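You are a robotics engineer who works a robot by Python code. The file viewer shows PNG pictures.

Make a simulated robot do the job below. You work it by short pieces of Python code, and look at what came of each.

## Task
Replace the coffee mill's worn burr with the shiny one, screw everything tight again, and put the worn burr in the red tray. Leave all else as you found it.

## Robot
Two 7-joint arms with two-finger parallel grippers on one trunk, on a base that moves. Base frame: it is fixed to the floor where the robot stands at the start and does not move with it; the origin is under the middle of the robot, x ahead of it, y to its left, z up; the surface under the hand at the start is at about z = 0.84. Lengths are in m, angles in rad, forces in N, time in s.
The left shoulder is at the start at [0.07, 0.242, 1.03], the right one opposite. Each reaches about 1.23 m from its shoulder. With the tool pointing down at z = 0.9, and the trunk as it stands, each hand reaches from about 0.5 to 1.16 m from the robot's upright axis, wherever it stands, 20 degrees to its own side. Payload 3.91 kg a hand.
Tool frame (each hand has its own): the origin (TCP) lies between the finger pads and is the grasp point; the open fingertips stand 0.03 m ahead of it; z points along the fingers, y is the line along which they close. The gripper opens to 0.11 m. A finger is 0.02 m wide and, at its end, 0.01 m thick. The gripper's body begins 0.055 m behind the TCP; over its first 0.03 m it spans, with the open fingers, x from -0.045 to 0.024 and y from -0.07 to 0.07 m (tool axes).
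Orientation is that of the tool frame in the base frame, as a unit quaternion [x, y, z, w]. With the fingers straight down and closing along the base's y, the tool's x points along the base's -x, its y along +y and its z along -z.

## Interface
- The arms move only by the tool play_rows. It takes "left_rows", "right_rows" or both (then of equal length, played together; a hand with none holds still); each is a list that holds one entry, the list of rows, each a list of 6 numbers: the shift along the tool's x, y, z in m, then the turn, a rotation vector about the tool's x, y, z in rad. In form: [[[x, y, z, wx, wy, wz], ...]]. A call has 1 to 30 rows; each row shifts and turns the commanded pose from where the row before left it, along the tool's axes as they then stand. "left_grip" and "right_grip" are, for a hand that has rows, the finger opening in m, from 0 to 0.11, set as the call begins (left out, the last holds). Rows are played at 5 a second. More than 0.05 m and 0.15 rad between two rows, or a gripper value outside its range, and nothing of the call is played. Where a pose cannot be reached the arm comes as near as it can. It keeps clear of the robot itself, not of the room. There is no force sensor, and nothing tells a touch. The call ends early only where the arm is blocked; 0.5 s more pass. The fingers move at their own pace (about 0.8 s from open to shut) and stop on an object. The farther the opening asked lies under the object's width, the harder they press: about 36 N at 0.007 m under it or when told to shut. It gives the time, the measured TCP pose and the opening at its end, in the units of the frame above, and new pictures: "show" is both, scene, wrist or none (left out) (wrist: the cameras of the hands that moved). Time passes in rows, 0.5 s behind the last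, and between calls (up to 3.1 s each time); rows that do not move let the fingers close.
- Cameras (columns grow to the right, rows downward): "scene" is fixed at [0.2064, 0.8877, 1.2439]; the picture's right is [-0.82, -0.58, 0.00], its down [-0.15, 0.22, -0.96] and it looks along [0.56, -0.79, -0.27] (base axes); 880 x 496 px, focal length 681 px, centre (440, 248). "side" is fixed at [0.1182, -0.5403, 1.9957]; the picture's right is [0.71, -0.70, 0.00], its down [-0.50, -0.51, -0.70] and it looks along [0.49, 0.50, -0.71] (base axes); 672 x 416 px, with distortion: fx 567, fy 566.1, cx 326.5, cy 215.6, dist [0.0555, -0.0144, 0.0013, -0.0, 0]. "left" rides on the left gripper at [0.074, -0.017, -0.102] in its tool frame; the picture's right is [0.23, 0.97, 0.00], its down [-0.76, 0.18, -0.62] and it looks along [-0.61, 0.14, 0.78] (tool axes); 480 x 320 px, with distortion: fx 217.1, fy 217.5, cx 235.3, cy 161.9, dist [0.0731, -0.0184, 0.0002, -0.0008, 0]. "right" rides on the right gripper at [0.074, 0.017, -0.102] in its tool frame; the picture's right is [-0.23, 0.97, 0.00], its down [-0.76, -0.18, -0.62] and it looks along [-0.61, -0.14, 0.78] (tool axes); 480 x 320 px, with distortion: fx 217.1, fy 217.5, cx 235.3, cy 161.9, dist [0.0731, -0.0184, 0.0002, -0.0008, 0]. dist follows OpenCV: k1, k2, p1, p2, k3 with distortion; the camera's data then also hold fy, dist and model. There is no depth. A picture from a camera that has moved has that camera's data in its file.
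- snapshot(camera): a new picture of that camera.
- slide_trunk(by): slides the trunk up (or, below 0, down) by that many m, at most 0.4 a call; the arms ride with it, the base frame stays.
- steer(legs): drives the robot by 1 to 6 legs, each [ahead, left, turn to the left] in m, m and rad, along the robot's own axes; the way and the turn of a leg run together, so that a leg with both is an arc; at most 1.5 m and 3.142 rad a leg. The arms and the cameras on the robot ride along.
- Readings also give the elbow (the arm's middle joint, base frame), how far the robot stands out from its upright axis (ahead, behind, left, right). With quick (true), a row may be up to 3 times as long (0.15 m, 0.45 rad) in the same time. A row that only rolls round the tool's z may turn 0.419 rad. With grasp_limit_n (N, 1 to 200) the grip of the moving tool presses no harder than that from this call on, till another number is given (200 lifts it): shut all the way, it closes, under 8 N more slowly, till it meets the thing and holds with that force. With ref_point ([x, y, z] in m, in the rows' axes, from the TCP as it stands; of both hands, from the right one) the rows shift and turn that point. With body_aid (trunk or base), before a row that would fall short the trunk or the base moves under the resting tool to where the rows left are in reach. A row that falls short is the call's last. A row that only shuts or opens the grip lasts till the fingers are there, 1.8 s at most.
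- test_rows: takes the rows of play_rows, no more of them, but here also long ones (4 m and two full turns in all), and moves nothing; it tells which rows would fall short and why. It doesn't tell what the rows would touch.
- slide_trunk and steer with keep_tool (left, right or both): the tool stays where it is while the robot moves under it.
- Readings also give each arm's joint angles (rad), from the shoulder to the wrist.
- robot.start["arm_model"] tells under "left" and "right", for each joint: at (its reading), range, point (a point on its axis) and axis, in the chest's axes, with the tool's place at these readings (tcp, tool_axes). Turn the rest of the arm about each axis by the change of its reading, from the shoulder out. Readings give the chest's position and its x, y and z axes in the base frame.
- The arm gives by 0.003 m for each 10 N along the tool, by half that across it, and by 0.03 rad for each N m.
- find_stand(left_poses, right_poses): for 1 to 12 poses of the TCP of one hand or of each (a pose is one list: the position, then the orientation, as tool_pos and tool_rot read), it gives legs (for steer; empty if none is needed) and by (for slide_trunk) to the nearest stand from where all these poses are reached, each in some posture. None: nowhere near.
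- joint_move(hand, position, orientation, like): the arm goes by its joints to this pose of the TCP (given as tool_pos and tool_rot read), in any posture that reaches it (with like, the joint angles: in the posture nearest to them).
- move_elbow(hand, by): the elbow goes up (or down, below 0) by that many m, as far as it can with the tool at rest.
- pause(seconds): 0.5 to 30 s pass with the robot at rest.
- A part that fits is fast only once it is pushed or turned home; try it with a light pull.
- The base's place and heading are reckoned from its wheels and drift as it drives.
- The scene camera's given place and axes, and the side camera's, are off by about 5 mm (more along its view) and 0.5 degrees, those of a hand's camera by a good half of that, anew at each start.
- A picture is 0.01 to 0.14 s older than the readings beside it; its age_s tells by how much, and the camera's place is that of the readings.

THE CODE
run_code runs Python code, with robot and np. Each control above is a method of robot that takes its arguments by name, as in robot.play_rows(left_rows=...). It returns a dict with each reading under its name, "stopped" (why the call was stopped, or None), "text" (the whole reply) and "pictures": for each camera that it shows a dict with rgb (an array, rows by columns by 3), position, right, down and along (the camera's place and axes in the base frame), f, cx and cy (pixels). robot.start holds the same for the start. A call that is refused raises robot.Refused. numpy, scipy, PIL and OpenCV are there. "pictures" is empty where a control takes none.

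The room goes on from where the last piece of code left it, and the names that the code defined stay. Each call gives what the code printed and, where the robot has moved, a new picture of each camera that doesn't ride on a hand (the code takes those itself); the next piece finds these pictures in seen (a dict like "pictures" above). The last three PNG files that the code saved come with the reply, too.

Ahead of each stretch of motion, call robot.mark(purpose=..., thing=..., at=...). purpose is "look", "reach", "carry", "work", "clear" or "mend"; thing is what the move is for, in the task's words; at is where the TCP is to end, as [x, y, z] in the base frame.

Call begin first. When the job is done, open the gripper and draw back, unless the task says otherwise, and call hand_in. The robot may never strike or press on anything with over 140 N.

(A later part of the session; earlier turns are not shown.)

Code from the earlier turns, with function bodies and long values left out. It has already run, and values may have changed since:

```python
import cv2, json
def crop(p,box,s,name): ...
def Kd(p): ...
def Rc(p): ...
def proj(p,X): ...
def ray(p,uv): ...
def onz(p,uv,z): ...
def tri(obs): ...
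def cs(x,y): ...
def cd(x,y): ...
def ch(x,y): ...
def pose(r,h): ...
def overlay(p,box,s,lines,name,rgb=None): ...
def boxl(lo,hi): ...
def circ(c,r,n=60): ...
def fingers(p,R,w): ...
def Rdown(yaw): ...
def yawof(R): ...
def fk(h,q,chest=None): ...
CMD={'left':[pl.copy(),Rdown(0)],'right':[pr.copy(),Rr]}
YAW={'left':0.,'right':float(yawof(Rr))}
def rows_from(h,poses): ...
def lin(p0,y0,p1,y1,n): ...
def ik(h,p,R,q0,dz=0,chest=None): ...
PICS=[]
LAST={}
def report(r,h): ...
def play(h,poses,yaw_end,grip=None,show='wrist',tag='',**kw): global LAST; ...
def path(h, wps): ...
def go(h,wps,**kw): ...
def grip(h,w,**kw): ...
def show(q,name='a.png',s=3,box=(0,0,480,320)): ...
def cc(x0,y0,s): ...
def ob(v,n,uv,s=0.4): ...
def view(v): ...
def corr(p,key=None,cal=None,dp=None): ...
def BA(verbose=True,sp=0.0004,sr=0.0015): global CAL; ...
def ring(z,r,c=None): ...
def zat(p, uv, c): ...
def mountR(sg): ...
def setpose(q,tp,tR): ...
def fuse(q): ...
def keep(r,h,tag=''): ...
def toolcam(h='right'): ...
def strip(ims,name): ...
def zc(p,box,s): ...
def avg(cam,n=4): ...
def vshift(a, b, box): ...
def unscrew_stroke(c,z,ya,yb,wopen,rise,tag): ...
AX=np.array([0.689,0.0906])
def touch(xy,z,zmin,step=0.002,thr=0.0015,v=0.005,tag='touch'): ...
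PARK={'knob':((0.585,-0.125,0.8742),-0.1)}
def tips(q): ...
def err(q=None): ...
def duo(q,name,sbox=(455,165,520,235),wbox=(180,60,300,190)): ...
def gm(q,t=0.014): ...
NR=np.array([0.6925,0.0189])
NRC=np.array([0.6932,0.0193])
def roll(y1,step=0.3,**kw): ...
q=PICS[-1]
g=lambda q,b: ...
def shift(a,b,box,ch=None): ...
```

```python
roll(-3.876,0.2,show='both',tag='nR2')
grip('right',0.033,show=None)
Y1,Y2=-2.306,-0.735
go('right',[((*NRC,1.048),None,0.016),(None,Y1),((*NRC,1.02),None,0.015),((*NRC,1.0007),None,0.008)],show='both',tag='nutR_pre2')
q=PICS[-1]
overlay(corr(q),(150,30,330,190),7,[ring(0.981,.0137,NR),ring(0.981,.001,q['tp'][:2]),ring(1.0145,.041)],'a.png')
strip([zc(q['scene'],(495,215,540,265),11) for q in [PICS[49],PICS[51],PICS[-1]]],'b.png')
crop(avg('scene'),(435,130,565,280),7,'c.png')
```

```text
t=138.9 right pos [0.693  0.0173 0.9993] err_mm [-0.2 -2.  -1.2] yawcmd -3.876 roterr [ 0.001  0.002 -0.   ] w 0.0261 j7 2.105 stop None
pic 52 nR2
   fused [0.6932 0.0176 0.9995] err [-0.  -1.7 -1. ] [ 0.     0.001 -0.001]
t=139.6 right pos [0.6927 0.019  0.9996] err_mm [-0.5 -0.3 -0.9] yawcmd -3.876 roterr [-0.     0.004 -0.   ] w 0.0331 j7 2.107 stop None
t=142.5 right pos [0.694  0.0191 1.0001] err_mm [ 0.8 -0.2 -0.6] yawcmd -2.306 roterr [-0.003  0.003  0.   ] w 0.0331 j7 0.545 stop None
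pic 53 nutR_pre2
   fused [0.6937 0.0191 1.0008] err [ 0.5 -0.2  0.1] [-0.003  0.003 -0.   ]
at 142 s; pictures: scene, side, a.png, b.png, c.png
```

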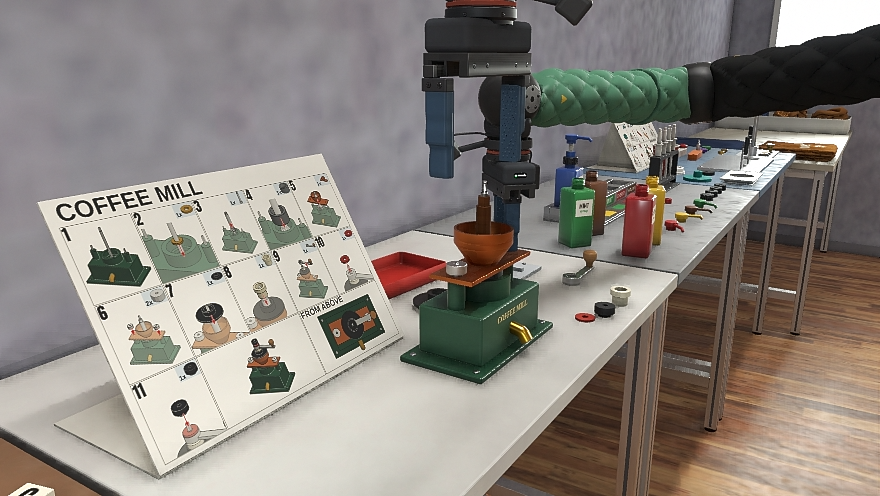

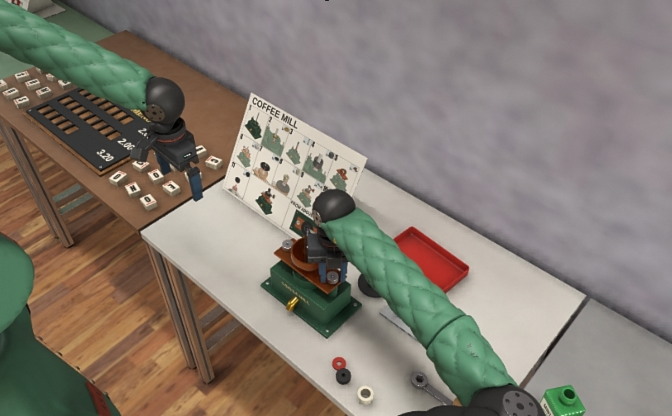

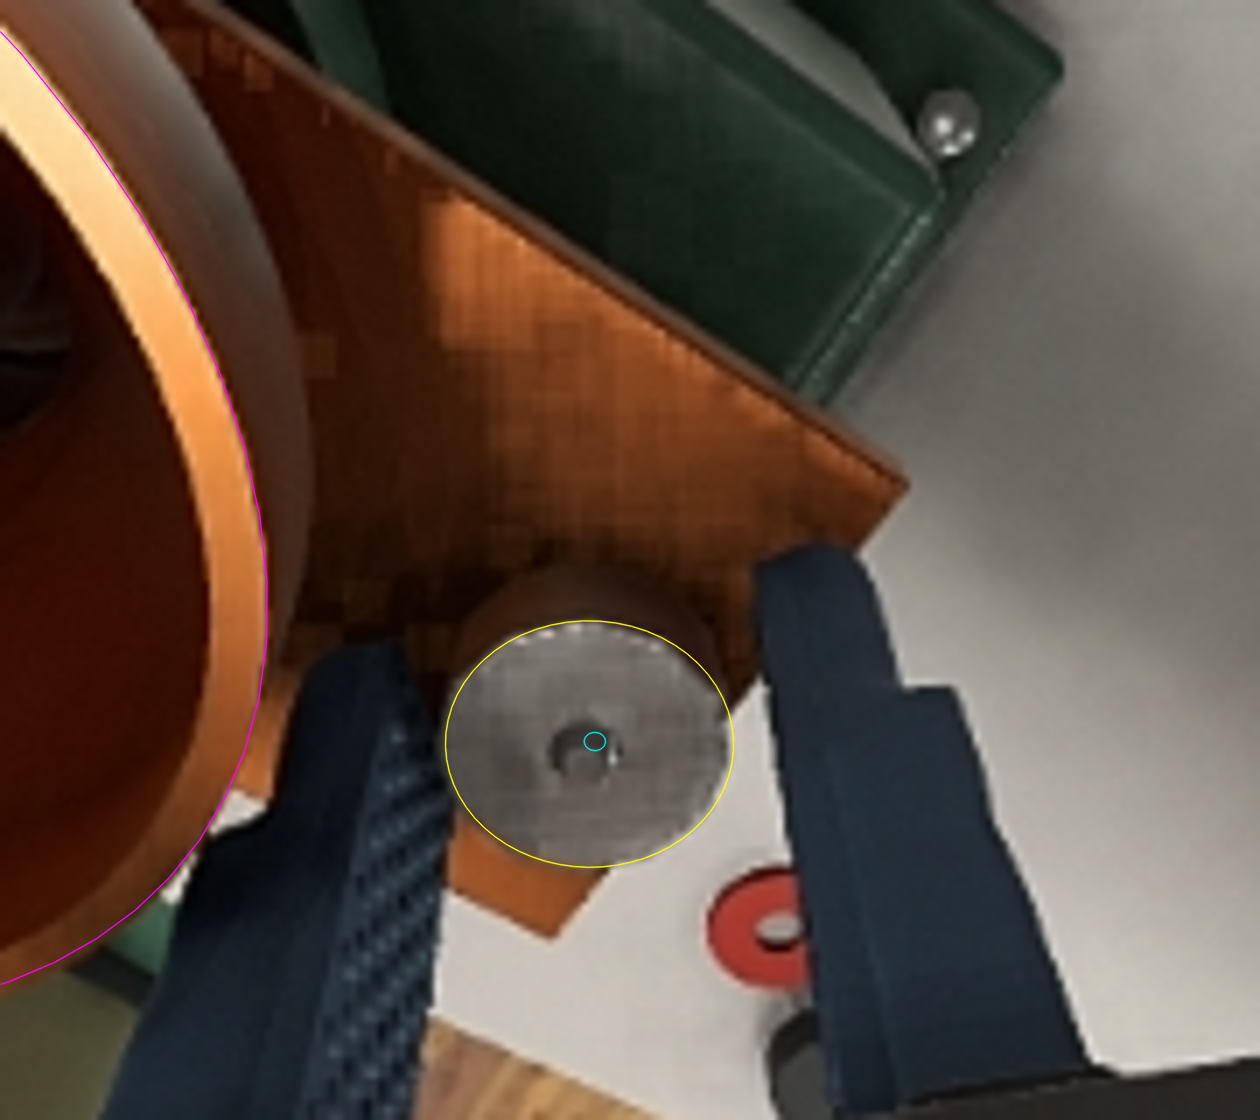

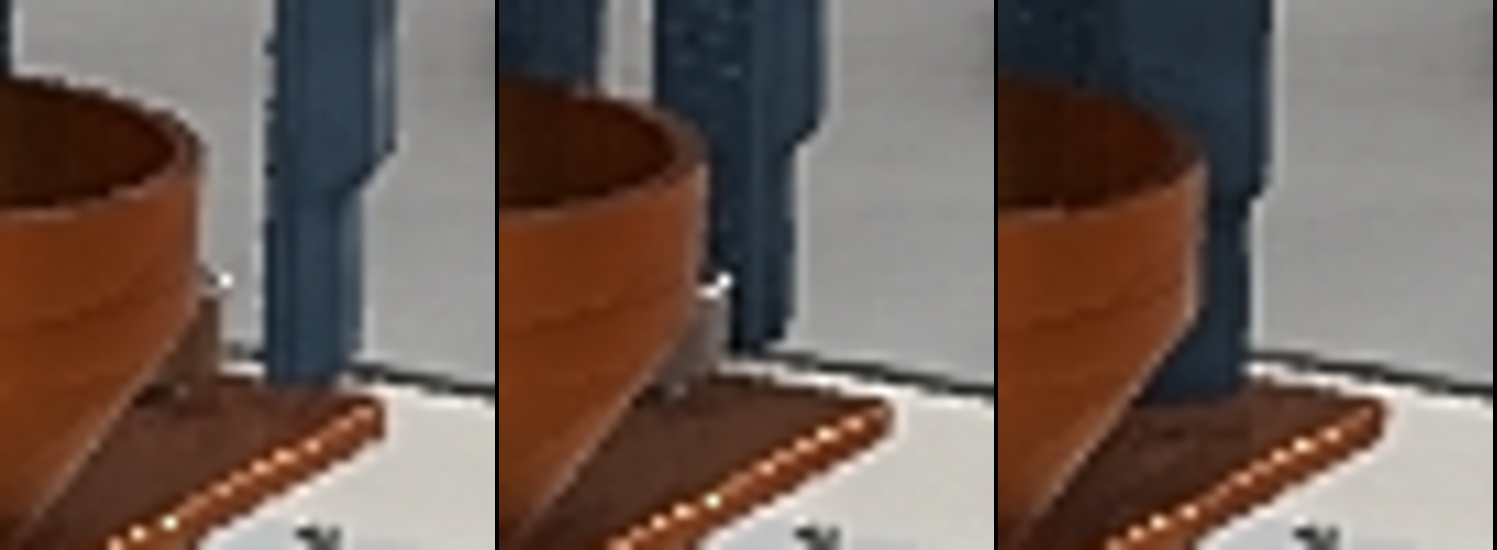

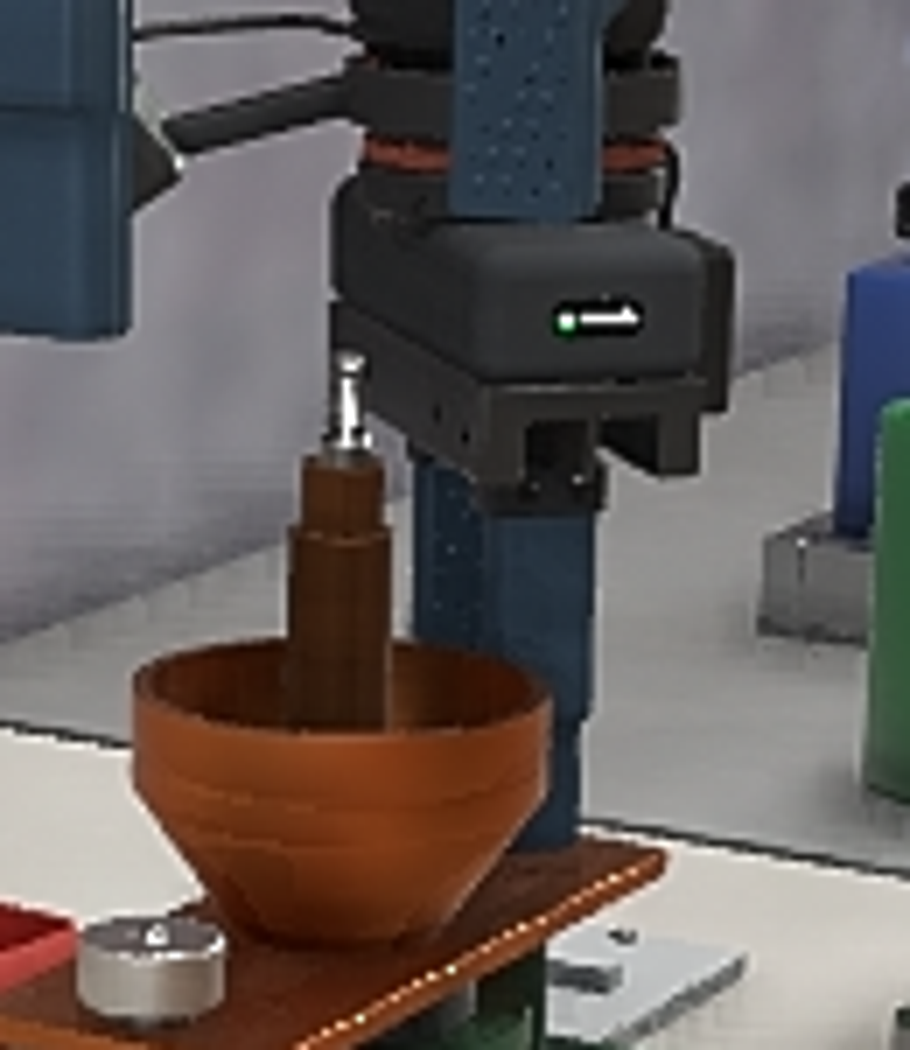

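```python
import io,contextlib
@contextlib.contextmanager
def quiet():
    b=io.StringIO()
    try:
        with contextlib.redirect_stdout(b): yield
    except Exception:
        print(b.getvalue()[-2500:]);raise
def qstrokes(c,z,n,first,ya,yb,pitch=0.001,bias=0.003,tag='nR'):
    for i in range(n):
        with quiet():
            if not(first and i==0):
                grip('right',0.033,show=None)
                go('right',[((*c,z),None),(None,ya)],show=None)
            grip('right',0.0,show='wrist',tag=tag+'_c');a=PICS[-1];w=LAST['right_width']
            go('right',[((*c,z+bias),None),(None,yb)],show='both',tag=tag);b=PICS[-1]
        lag=b['tp'][2]-z-bias
        print(f"{i} z {z:.4f} w {w} closed {a['tp']} end {b['tp']} rise {(b['tp'][2]-a['tp'][2])*1e3:.1f} lag {lag*1e3:.1f}",np.round((b['tR']*Rdown(yb).inv()).as_rotvec(),3),len(PICS)-1)
        z+=pitch/4
        if b['tp'][2]-a['tp'][2]>0.0021 and lag>-0.0016: print('free?');break
    return z
NRC=np.array([0.6927,0.0192])
go('right',[((*NRC,1.0007),None)],show=None)
zn=qstrokes(NRC,1.0007,6,True,Y1,Y2)
strip([zc(q,(190,80,290,180),5) for q in PICS[-11::5]],'a.png')
```

```text
t=142.8 right pos [0.6931 0.0173 1.0004] err_mm [ 0.4 -1.9 -0.3] yawcmd -2.306 roterr [-0.003  0.003 -0.001] w 0.0331 j7 0.546 stop None
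0 z 1.0007 w 0.0261 closed [0.6921 0.018  1.0018] end [0.6927 0.019  1.0017] rise -0.1 lag -2.0 [-0.004 -0.004 -0.001] 55
1 z 1.0010 w 0.026 closed [0.6926 0.0182 1.001 ] end [0.6924 0.0189 1.0013] rise 0.3 lag -2.7 [ 0.001 -0.003  0.   ] 57
2 z 1.0012 w 0.0261 closed [0.6926 0.0185 1.0006] end [0.6921 0.0188 1.0012] rise 0.5 lag -3.0 [ 0.001 -0.     0.003] 59
3 z 1.0015 w 0.0264 closed [0.6921 0.0194 1.0014] end [0.6927 0.0189 1.0019] rise 0.6 lag -2.5 [-0.    -0.004 -0.001] 61
4 z 1.0017 w 0.0265 closed [0.6923 0.0182 1.0024] end [0.693  0.0179 1.0027] rise 0.3 lag -2.0 [-0.005 -0.002 -0.003] 63
5 z 1.0020 w 0.0262 closed [0.6934 0.0193 1.0025] end [0.6916 0.0194 1.0023] rise -0.2 lag -2.6 [ 0.002 -0.004  0.005] 65
at 168 s; pictures: scene, side, a.png
```

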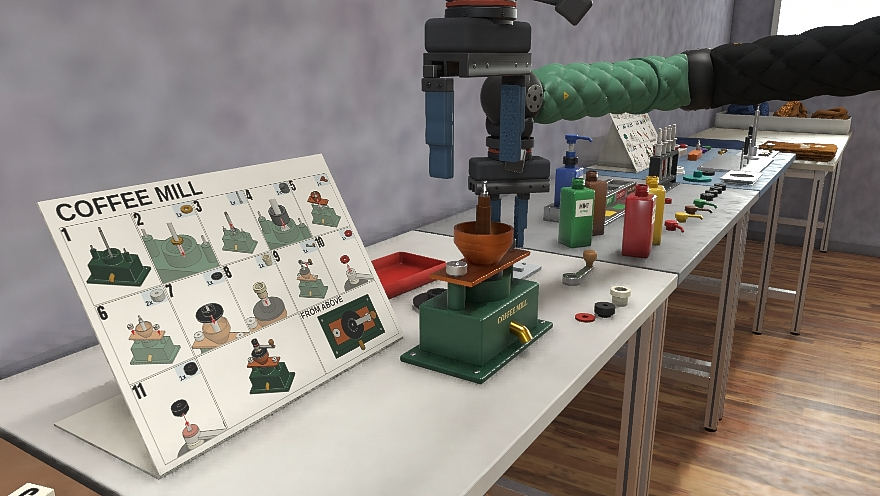

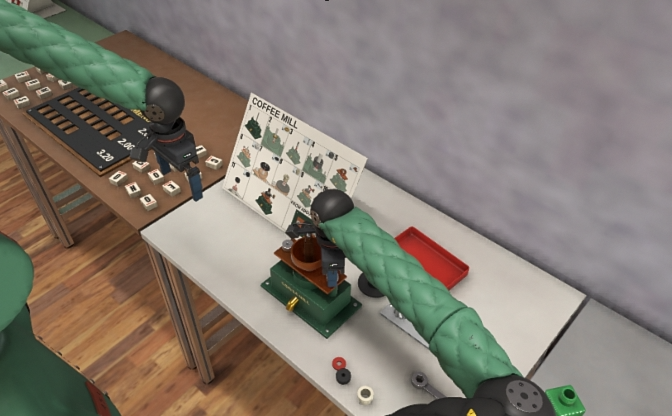

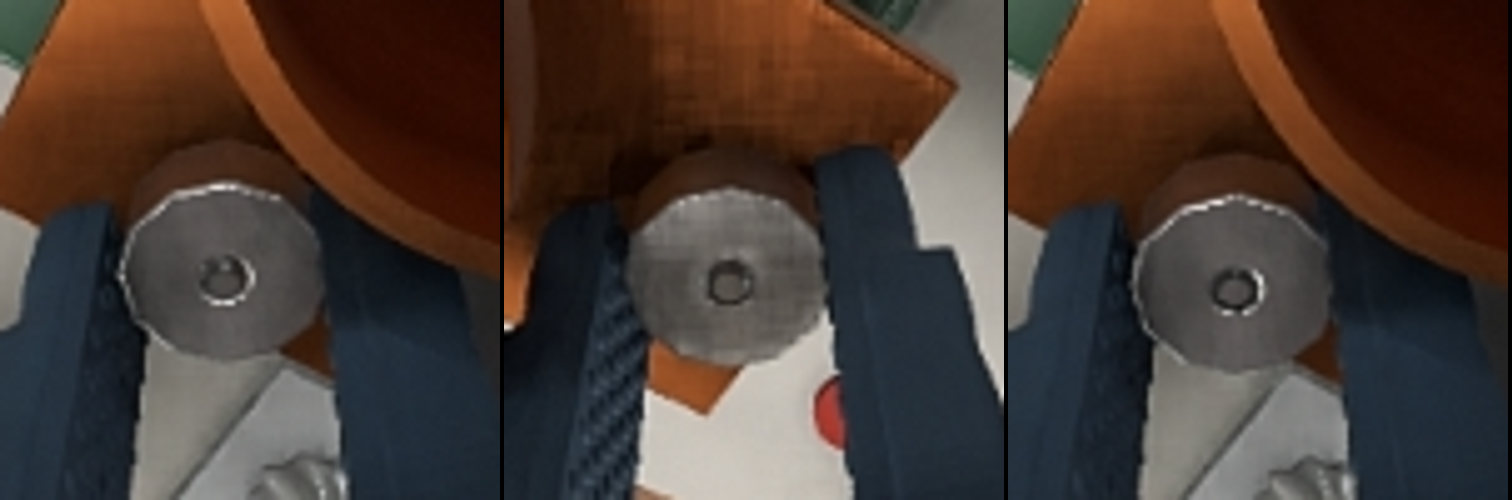

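```python
zn=qstrokes(NRC,zn,11,False,Y1,Y2)
strip([zc(q,(190,80,290,180),5) for q in [PICS[55],PICS[-3],PICS[-1]]],'a.png')
strip([zc(q['scene'],(495,215,540,265),11) for q in [PICS[55],PICS[-3],PICS[-1]]],'b.png')
```

```text
0 z 1.0022 w 0.0263 closed [0.6939 0.0193 1.0022] end [0.6912 0.0197 1.0023] rise 0.1 lag -2.9 [-0.    -0.002 -0.001] 67
1 z 1.0025 w 0.0261 closed [0.6935 0.0201 1.0028] end [0.692  0.0191 1.003 ] rise 0.2 lag -2.5 [ 0.002 -0.003 -0.001] 69
2 z 1.0027 w 0.0264 closed [0.6933 0.0185 1.0024] end [0.6929 0.0193 1.0031] rise 0.6 lag -2.6 [-0.002 -0.003  0.007] 71
3 z 1.0030 w 0.0263 closed [0.693  0.0201 1.0031] end [0.6926 0.0193 1.0037] rise 0.5 lag -2.3 [-0.005  0.001  0.004] 73
4 z 1.0032 w 0.0263 closed [0.692  0.0186 1.0034] end [0.6936 0.0186 1.0041] rise 0.7 lag -2.1 [-0.006  0.    -0.   ] 75
5 z 1.0035 w 0.0265 closed [0.6921 0.0189 1.004 ] end [0.6919 0.0193 1.0039] rise -0.1 lag -2.5 [-0.005 -0.005 -0.   ] 77
6 z 1.0037 w 0.0262 closed [0.6931 0.0193 1.0042] end [0.6927 0.0187 1.0047] rise 0.5 lag -2.0 [ 0.001  0.002 -0.002] 79
7 z 1.0040 w 0.026 closed [0.6932 0.0181 1.0035] end [0.6931 0.0182 1.004 ] rise 0.5 lag -2.9 [-0.004 -0.004 -0.003] 81
8 z 1.0042 w 0.0262 closed [0.6923 0.0199 1.0025] end [0.6917 0.0192 1.0033] rise 0.8 lag -3.9 [ 0.    -0.002 -0.001] 83
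9 z 1.0045 w 0.0263 closed [0.6929 0.0182 1.0053] end [0.692  0.019  1.0088] rise 3.4 lag 1.3 [-0.007 -0.001 -0.001] 85
free?
at 214 s; pictures: scene, side, a.png, b.png
```

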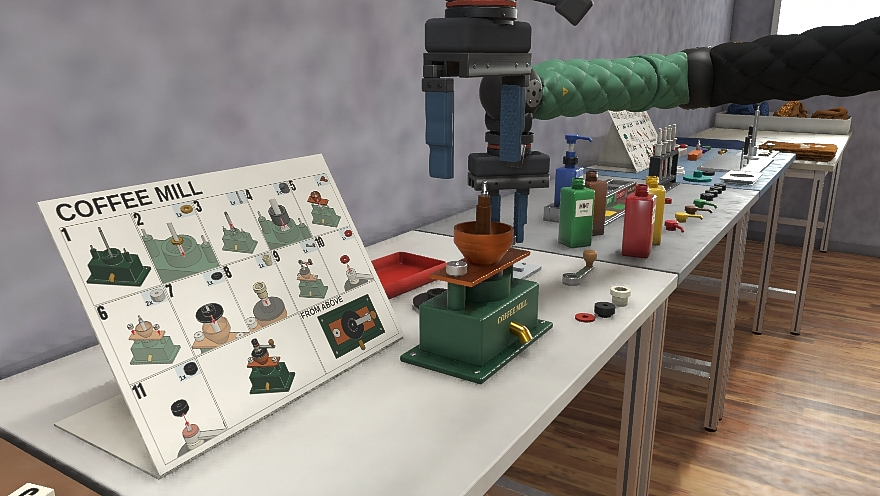

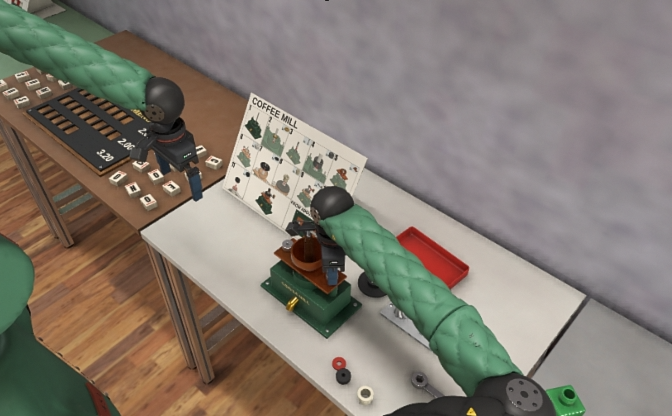

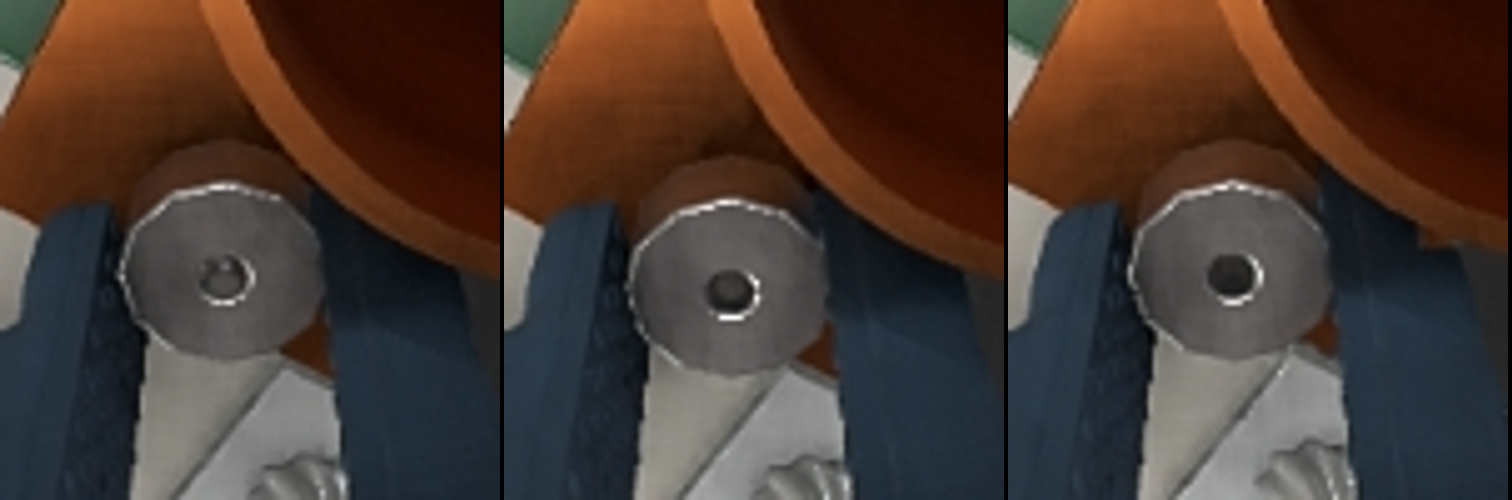

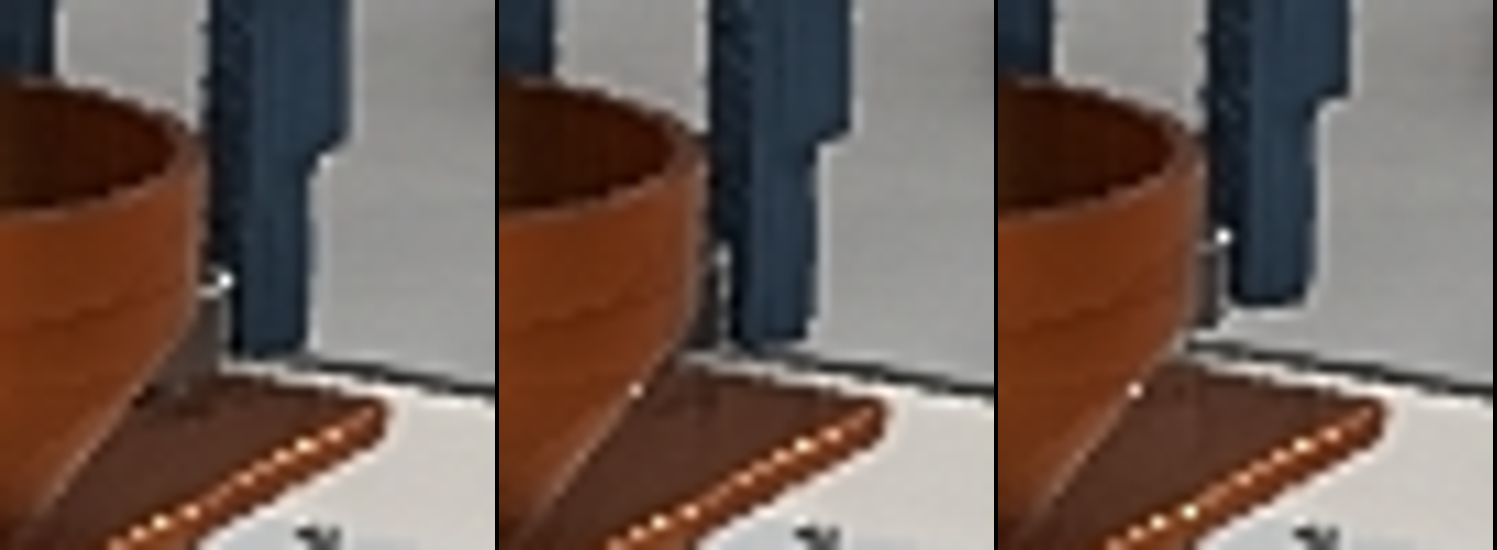

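```python
robot.mark(purpose='carry',thing='right thumb nut, to the table',at=[0.585,-0.255,0.879])
go('right',[((*NRC,1.026),None,0.006),((*NRC,1.045),None,0.019),((0.66,-0.08,1.04),None,0.03),((0.59,-0.23,0.97),None),((0.585,-0.255,0.93),None,0.025),((0.585,-0.255,0.892),None,0.014)],show='both',tag='nutR_hover')
assert LAST['right_width']>0.024
e=err()
go('right',[((0.585,-0.255,0.8772-e[2]),None,0.004)],show='both',tag='nutR_down')
duo(PICS[-1],'a.png',(600,245,670,315))
```

```text
t=219.1 right pos [ 0.5851 -0.2561  0.8927] err_mm [ 0.1 -1.1  0.7] yawcmd -0.735 roterr [-0.009 -0.001 -0.004] w 0.0263 j7 -1.223 stop None
pic 86 nutR_hover
   fused [ 0.5852 -0.2557  0.8933] err [ 0.2 -0.7  1.3] [-0.007  0.    -0.004]
t=220.6 right pos [ 0.5843 -0.2558  0.8757] err_mm [-0.7 -0.8 -0.2] yawcmd -0.735 roterr [-0.007 -0.002 -0.006] w 0.0263 j7 -1.222 stop None
pic 87 nutR_down
   fused [ 0.5846 -0.2549  0.8764] err [-0.4  0.1  0.4] [-0.007 -0.    -0.006]
at 221 s; pictures: scene, side, a.png
```

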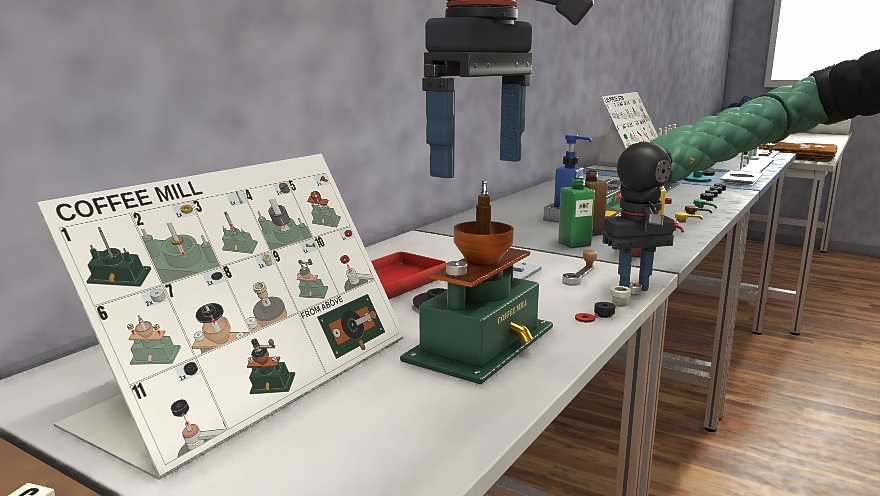

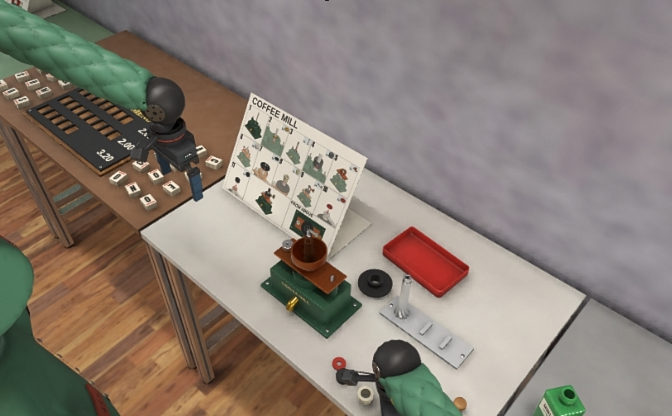

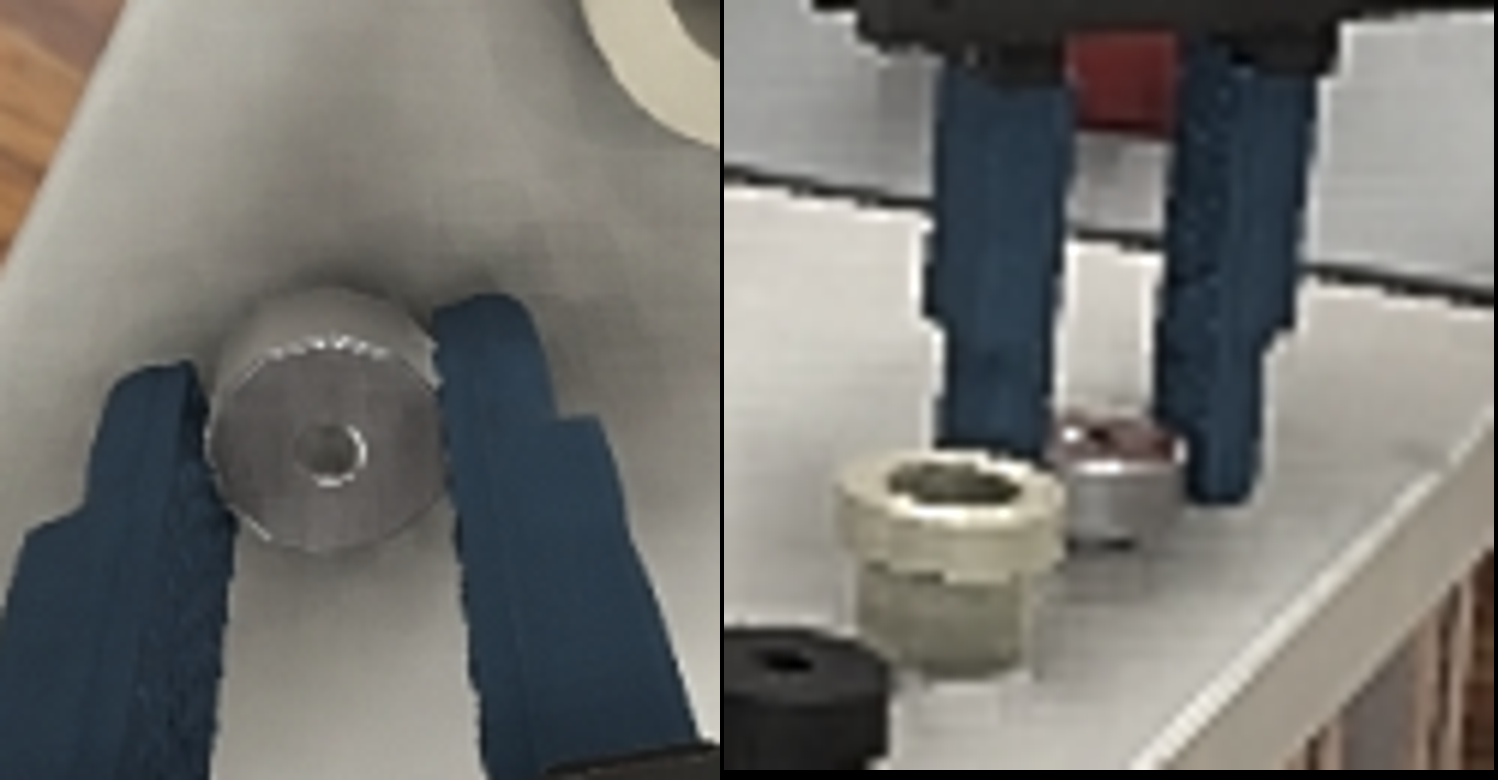

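```python
go('right',[((0.585,-0.255,0.8738),None)],show='both',tag='nutR_down2')
duo(PICS[-1],'a.png',(600,245,670,315))
```

```text
t=220.9 right pos [ 0.5848 -0.2534  0.8758] err_mm [-0.2  1.6  2. ] yawcmd -0.735 roterr [-0.005 -0.002 -0.003] w 0.0263 j7 -1.223 stop None
pic 88 nutR_down2
   fused [ 0.5844 -0.2539  0.8763] err [-0.6  1.1  2.5] [-0.006 -0.002 -0.004]
at 221 s; pictures: scene, side, a.png
```

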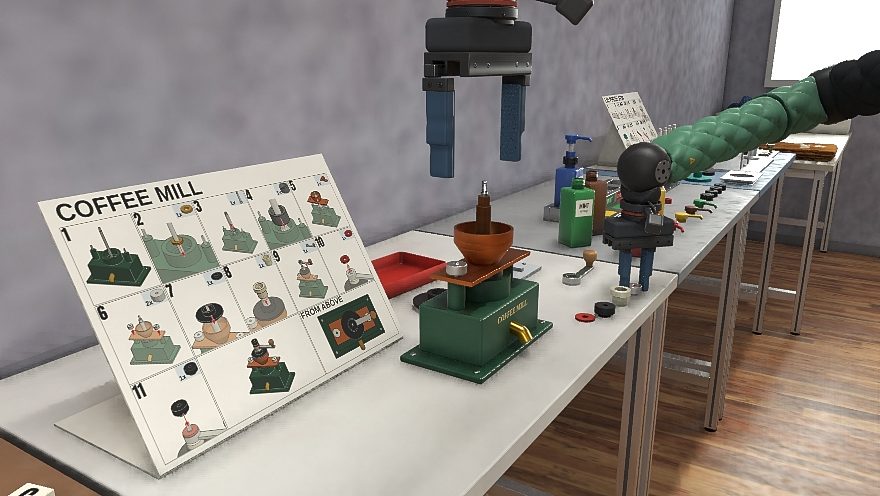

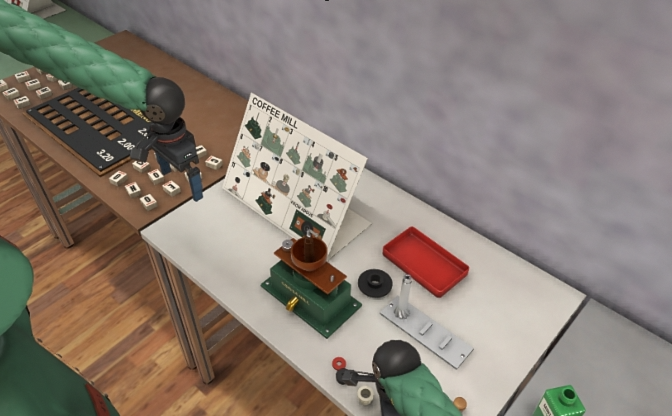

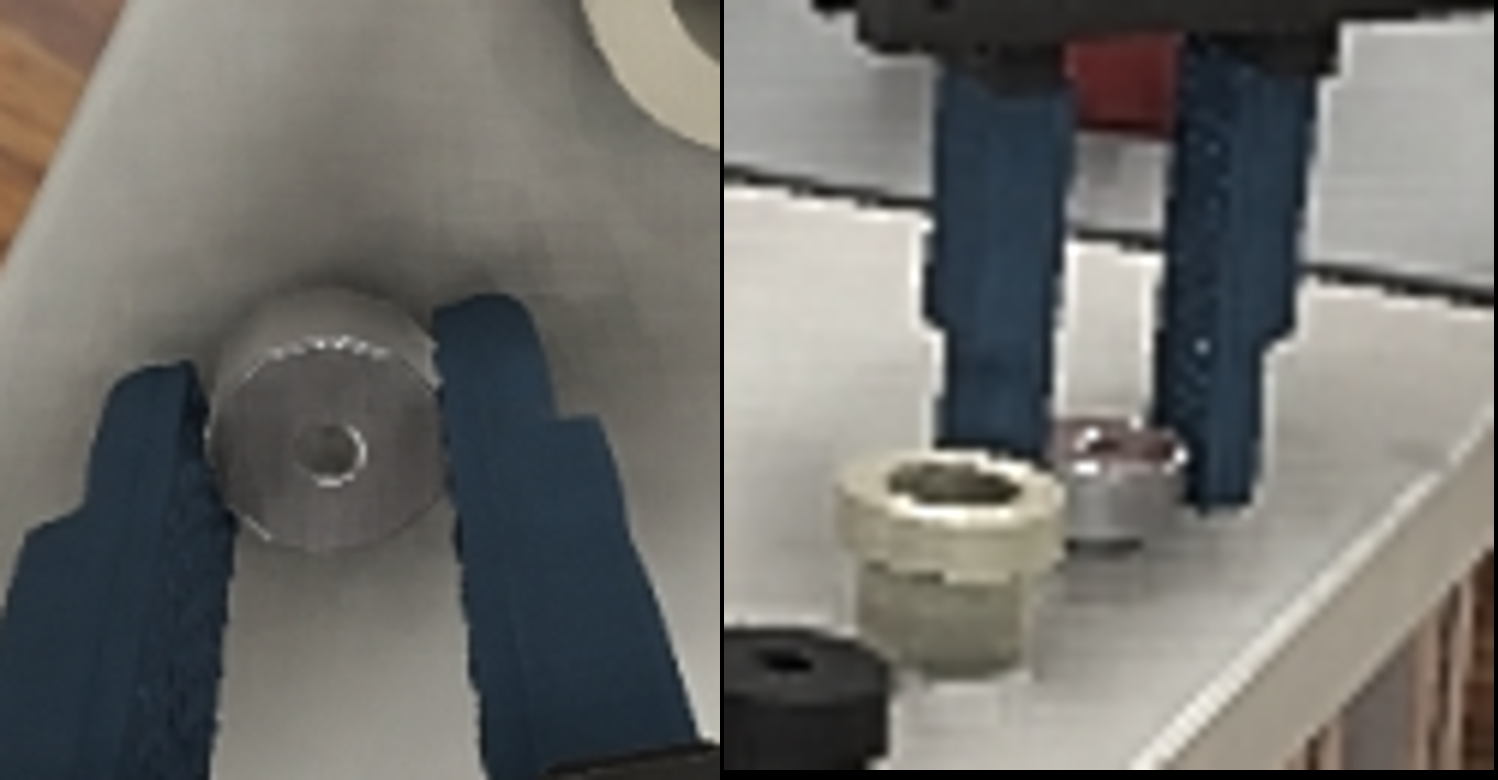

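```python
robot.mark(purpose='clear',thing='right thumb nut',at=[0.585,-0.255,0.91])
grip('right',0.038,show='both',tag='nutR_released')
PARK['nutR']=((0.5845,-0.2545,0.876),Y2)
NL=2*AX-np.array([0.6926,0.0189])+np.array([0,0.0002]);print(NL)
robot.mark(purpose='reach',thing='left thumb nut',at=[*NL,1.0])
go('right',[((0.585,-0.255,0.905),None,0.016),((0.60,-0.15,1.02),-1.1),((0.645,0.03,1.135),-1.8),((0.68,0.15,1.135),-2.2),((*NL,1.10),Y1,0.02),((*NL,1.05),None,0.017)],show='both',tag='nutL_above')
q=PICS[-1]
overlay(corr(q),(170,40,330,190),7,[ring(0.981,.0137,NL),ring(0.981,.003,NL),ring(1.0145,.041)],'a.png')
duo(PICS[-2],'b.png',(600,245,670,315))
```

```text
t=221.7 right pos [ 0.5848 -0.2564  0.8743] err_mm [-0.2 -1.4  0.5] yawcmd -0.735 roterr [-0.004 -0.    -0.003] w 0.0383 j7 -1.225 stop None
pic 89 nutR_released
   fused [ 0.5855 -0.256   0.8743] err [ 0.5 -1.   0.5] [-0.005 -0.    -0.004]
[0.6854 0.1625]
t=227.3 right pos [0.6846 0.1625 1.0495] err_mm [-0.8  0.  -0.5] yawcmd -2.306 roterr [-0.003 -0.003  0.   ] w 0.0383 j7 0.663 stop None
pic 90 nutL_above
   fused [0.6847 0.1627 1.0493] err [-0.7  0.2 -0.7] [-0.003 -0.004 -0.   ]
at 227 s; pictures: scene, side, a.png, b.png
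```

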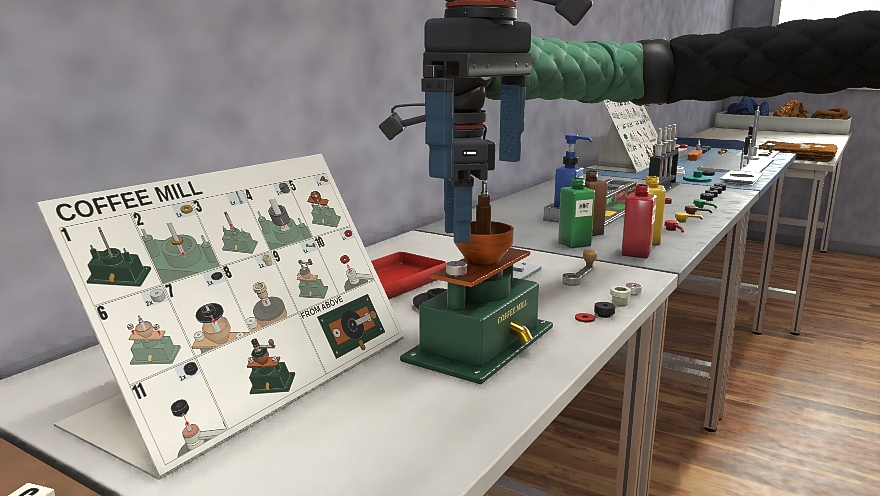

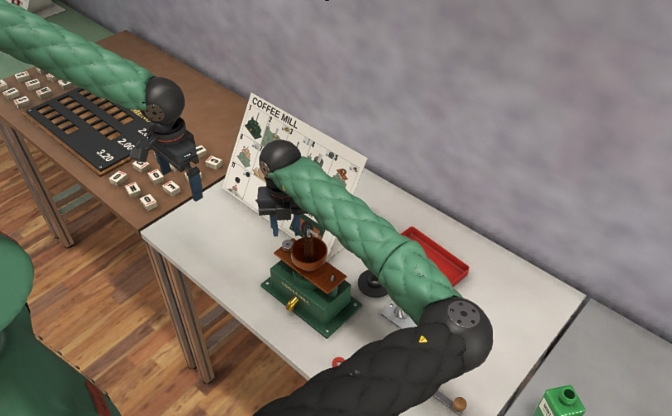

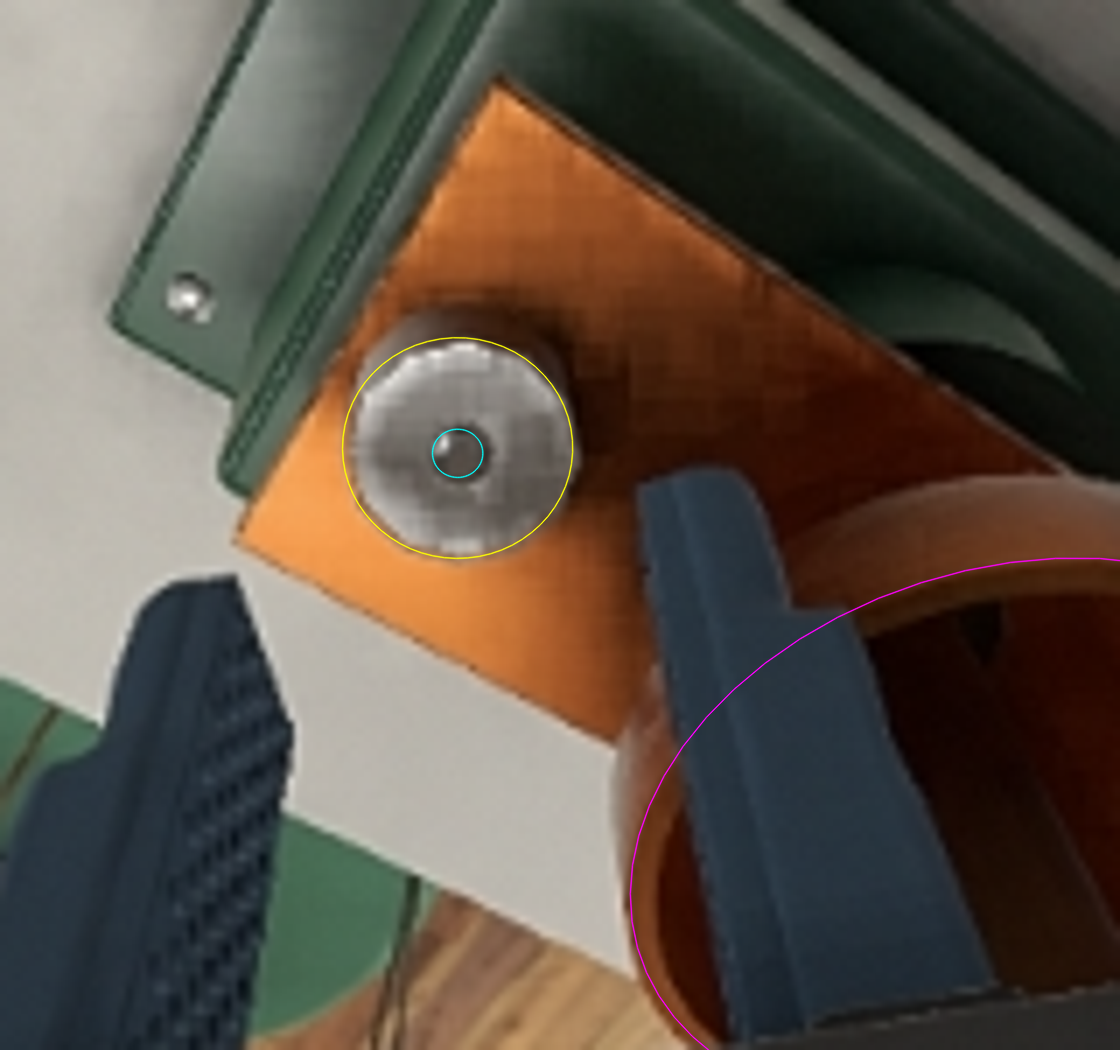

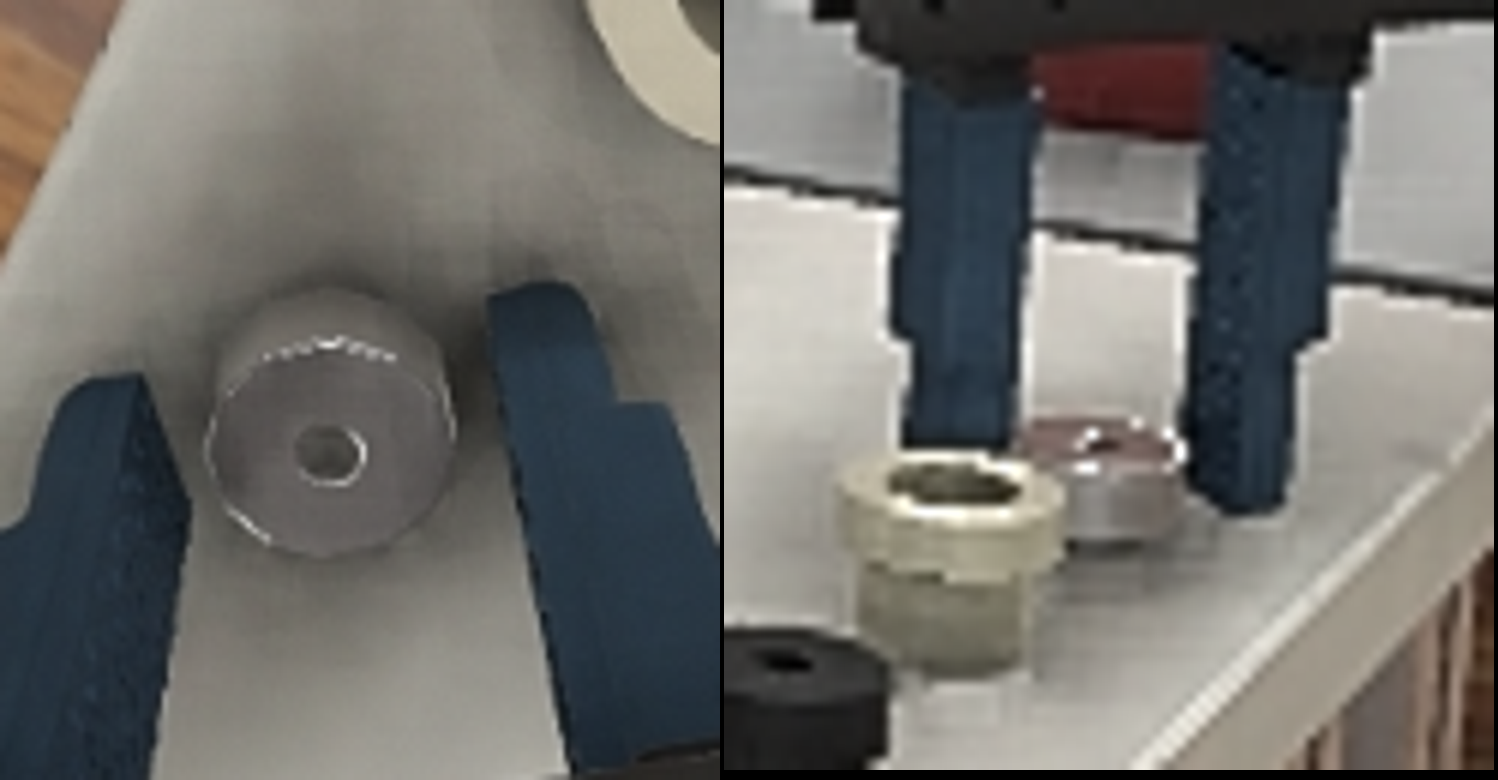

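```python
NLC=np.array([0.6861,0.1622])
go('right',[((*NLC,1.02),None,0.015),((*NLC,1.0003),None,0.007)],grip=0.034,show='both',tag='nutL_pre')
q=PICS[-1]
im0=overlay(corr(q),(190,80,290,180),5,[ring(0.981,.0137,NL),ring(0.981,.001,q['tp'][:2])],None)
robot.mark(purpose='work',thing='unscrew the left thumb nut',at=[*NL,1.004])
def plain(c,z,n,first,ya,yb,dz,tag):
    for i in range(n):
        with quiet():
            if not(first and i==0):
                grip('right',0.033,show=None)
                go('right',([((*c,z),None)] if abs(CMD['right'][0][2]-z)>0.0007 else [])+[(None,ya)],show=None)
            grip('right',0.0,show=None);w=LAST['right_width']
            go('right',[(None,yb)],show='both',tag=tag);b=PICS[-1]
        print(f"{i} z {z:.4f} w {w} end {b['tp']}",np.round((b['tR']*Rdown(yb).inv()).as_rotvec(),3),len(PICS)-1)
        z+=dz
    return z
zn=plain(NLC,1.0003,2,True,Y1,Y2,0.00025,'nL')
strip([im0]+[zc(q,(190,80,290,180),5) for q in PICS[-2:]],'a.png')
strip([zc(q['scene'],(430,225,490,290),8) for q in PICS[-3:]],'b.png')
```

```text
t=229.0 right pos [0.6859 0.1615 1.0015] err_mm [-0.2 -0.7  1.2] yawcmd -2.306 roterr [-0.007 -0.003 -0.001] w 0.0339 j7 0.651 stop None
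pic 91 nutL_pre
   fused [0.6866 0.1612 1.0008] err [ 0.5 -1.   0.5] [-0.007 -0.004  0.   ]
0 z 1.0003 w 0.026 end [0.6872 0.1617 1.0007] [-0.004 -0.    -0.002] 92
1 z 1.0006 w 0.0263 end [0.6868 0.1617 1.0004] [-0.004 -0.    -0.005] 93
at 234 s; pictures: scene, side, a.png, b.png
```

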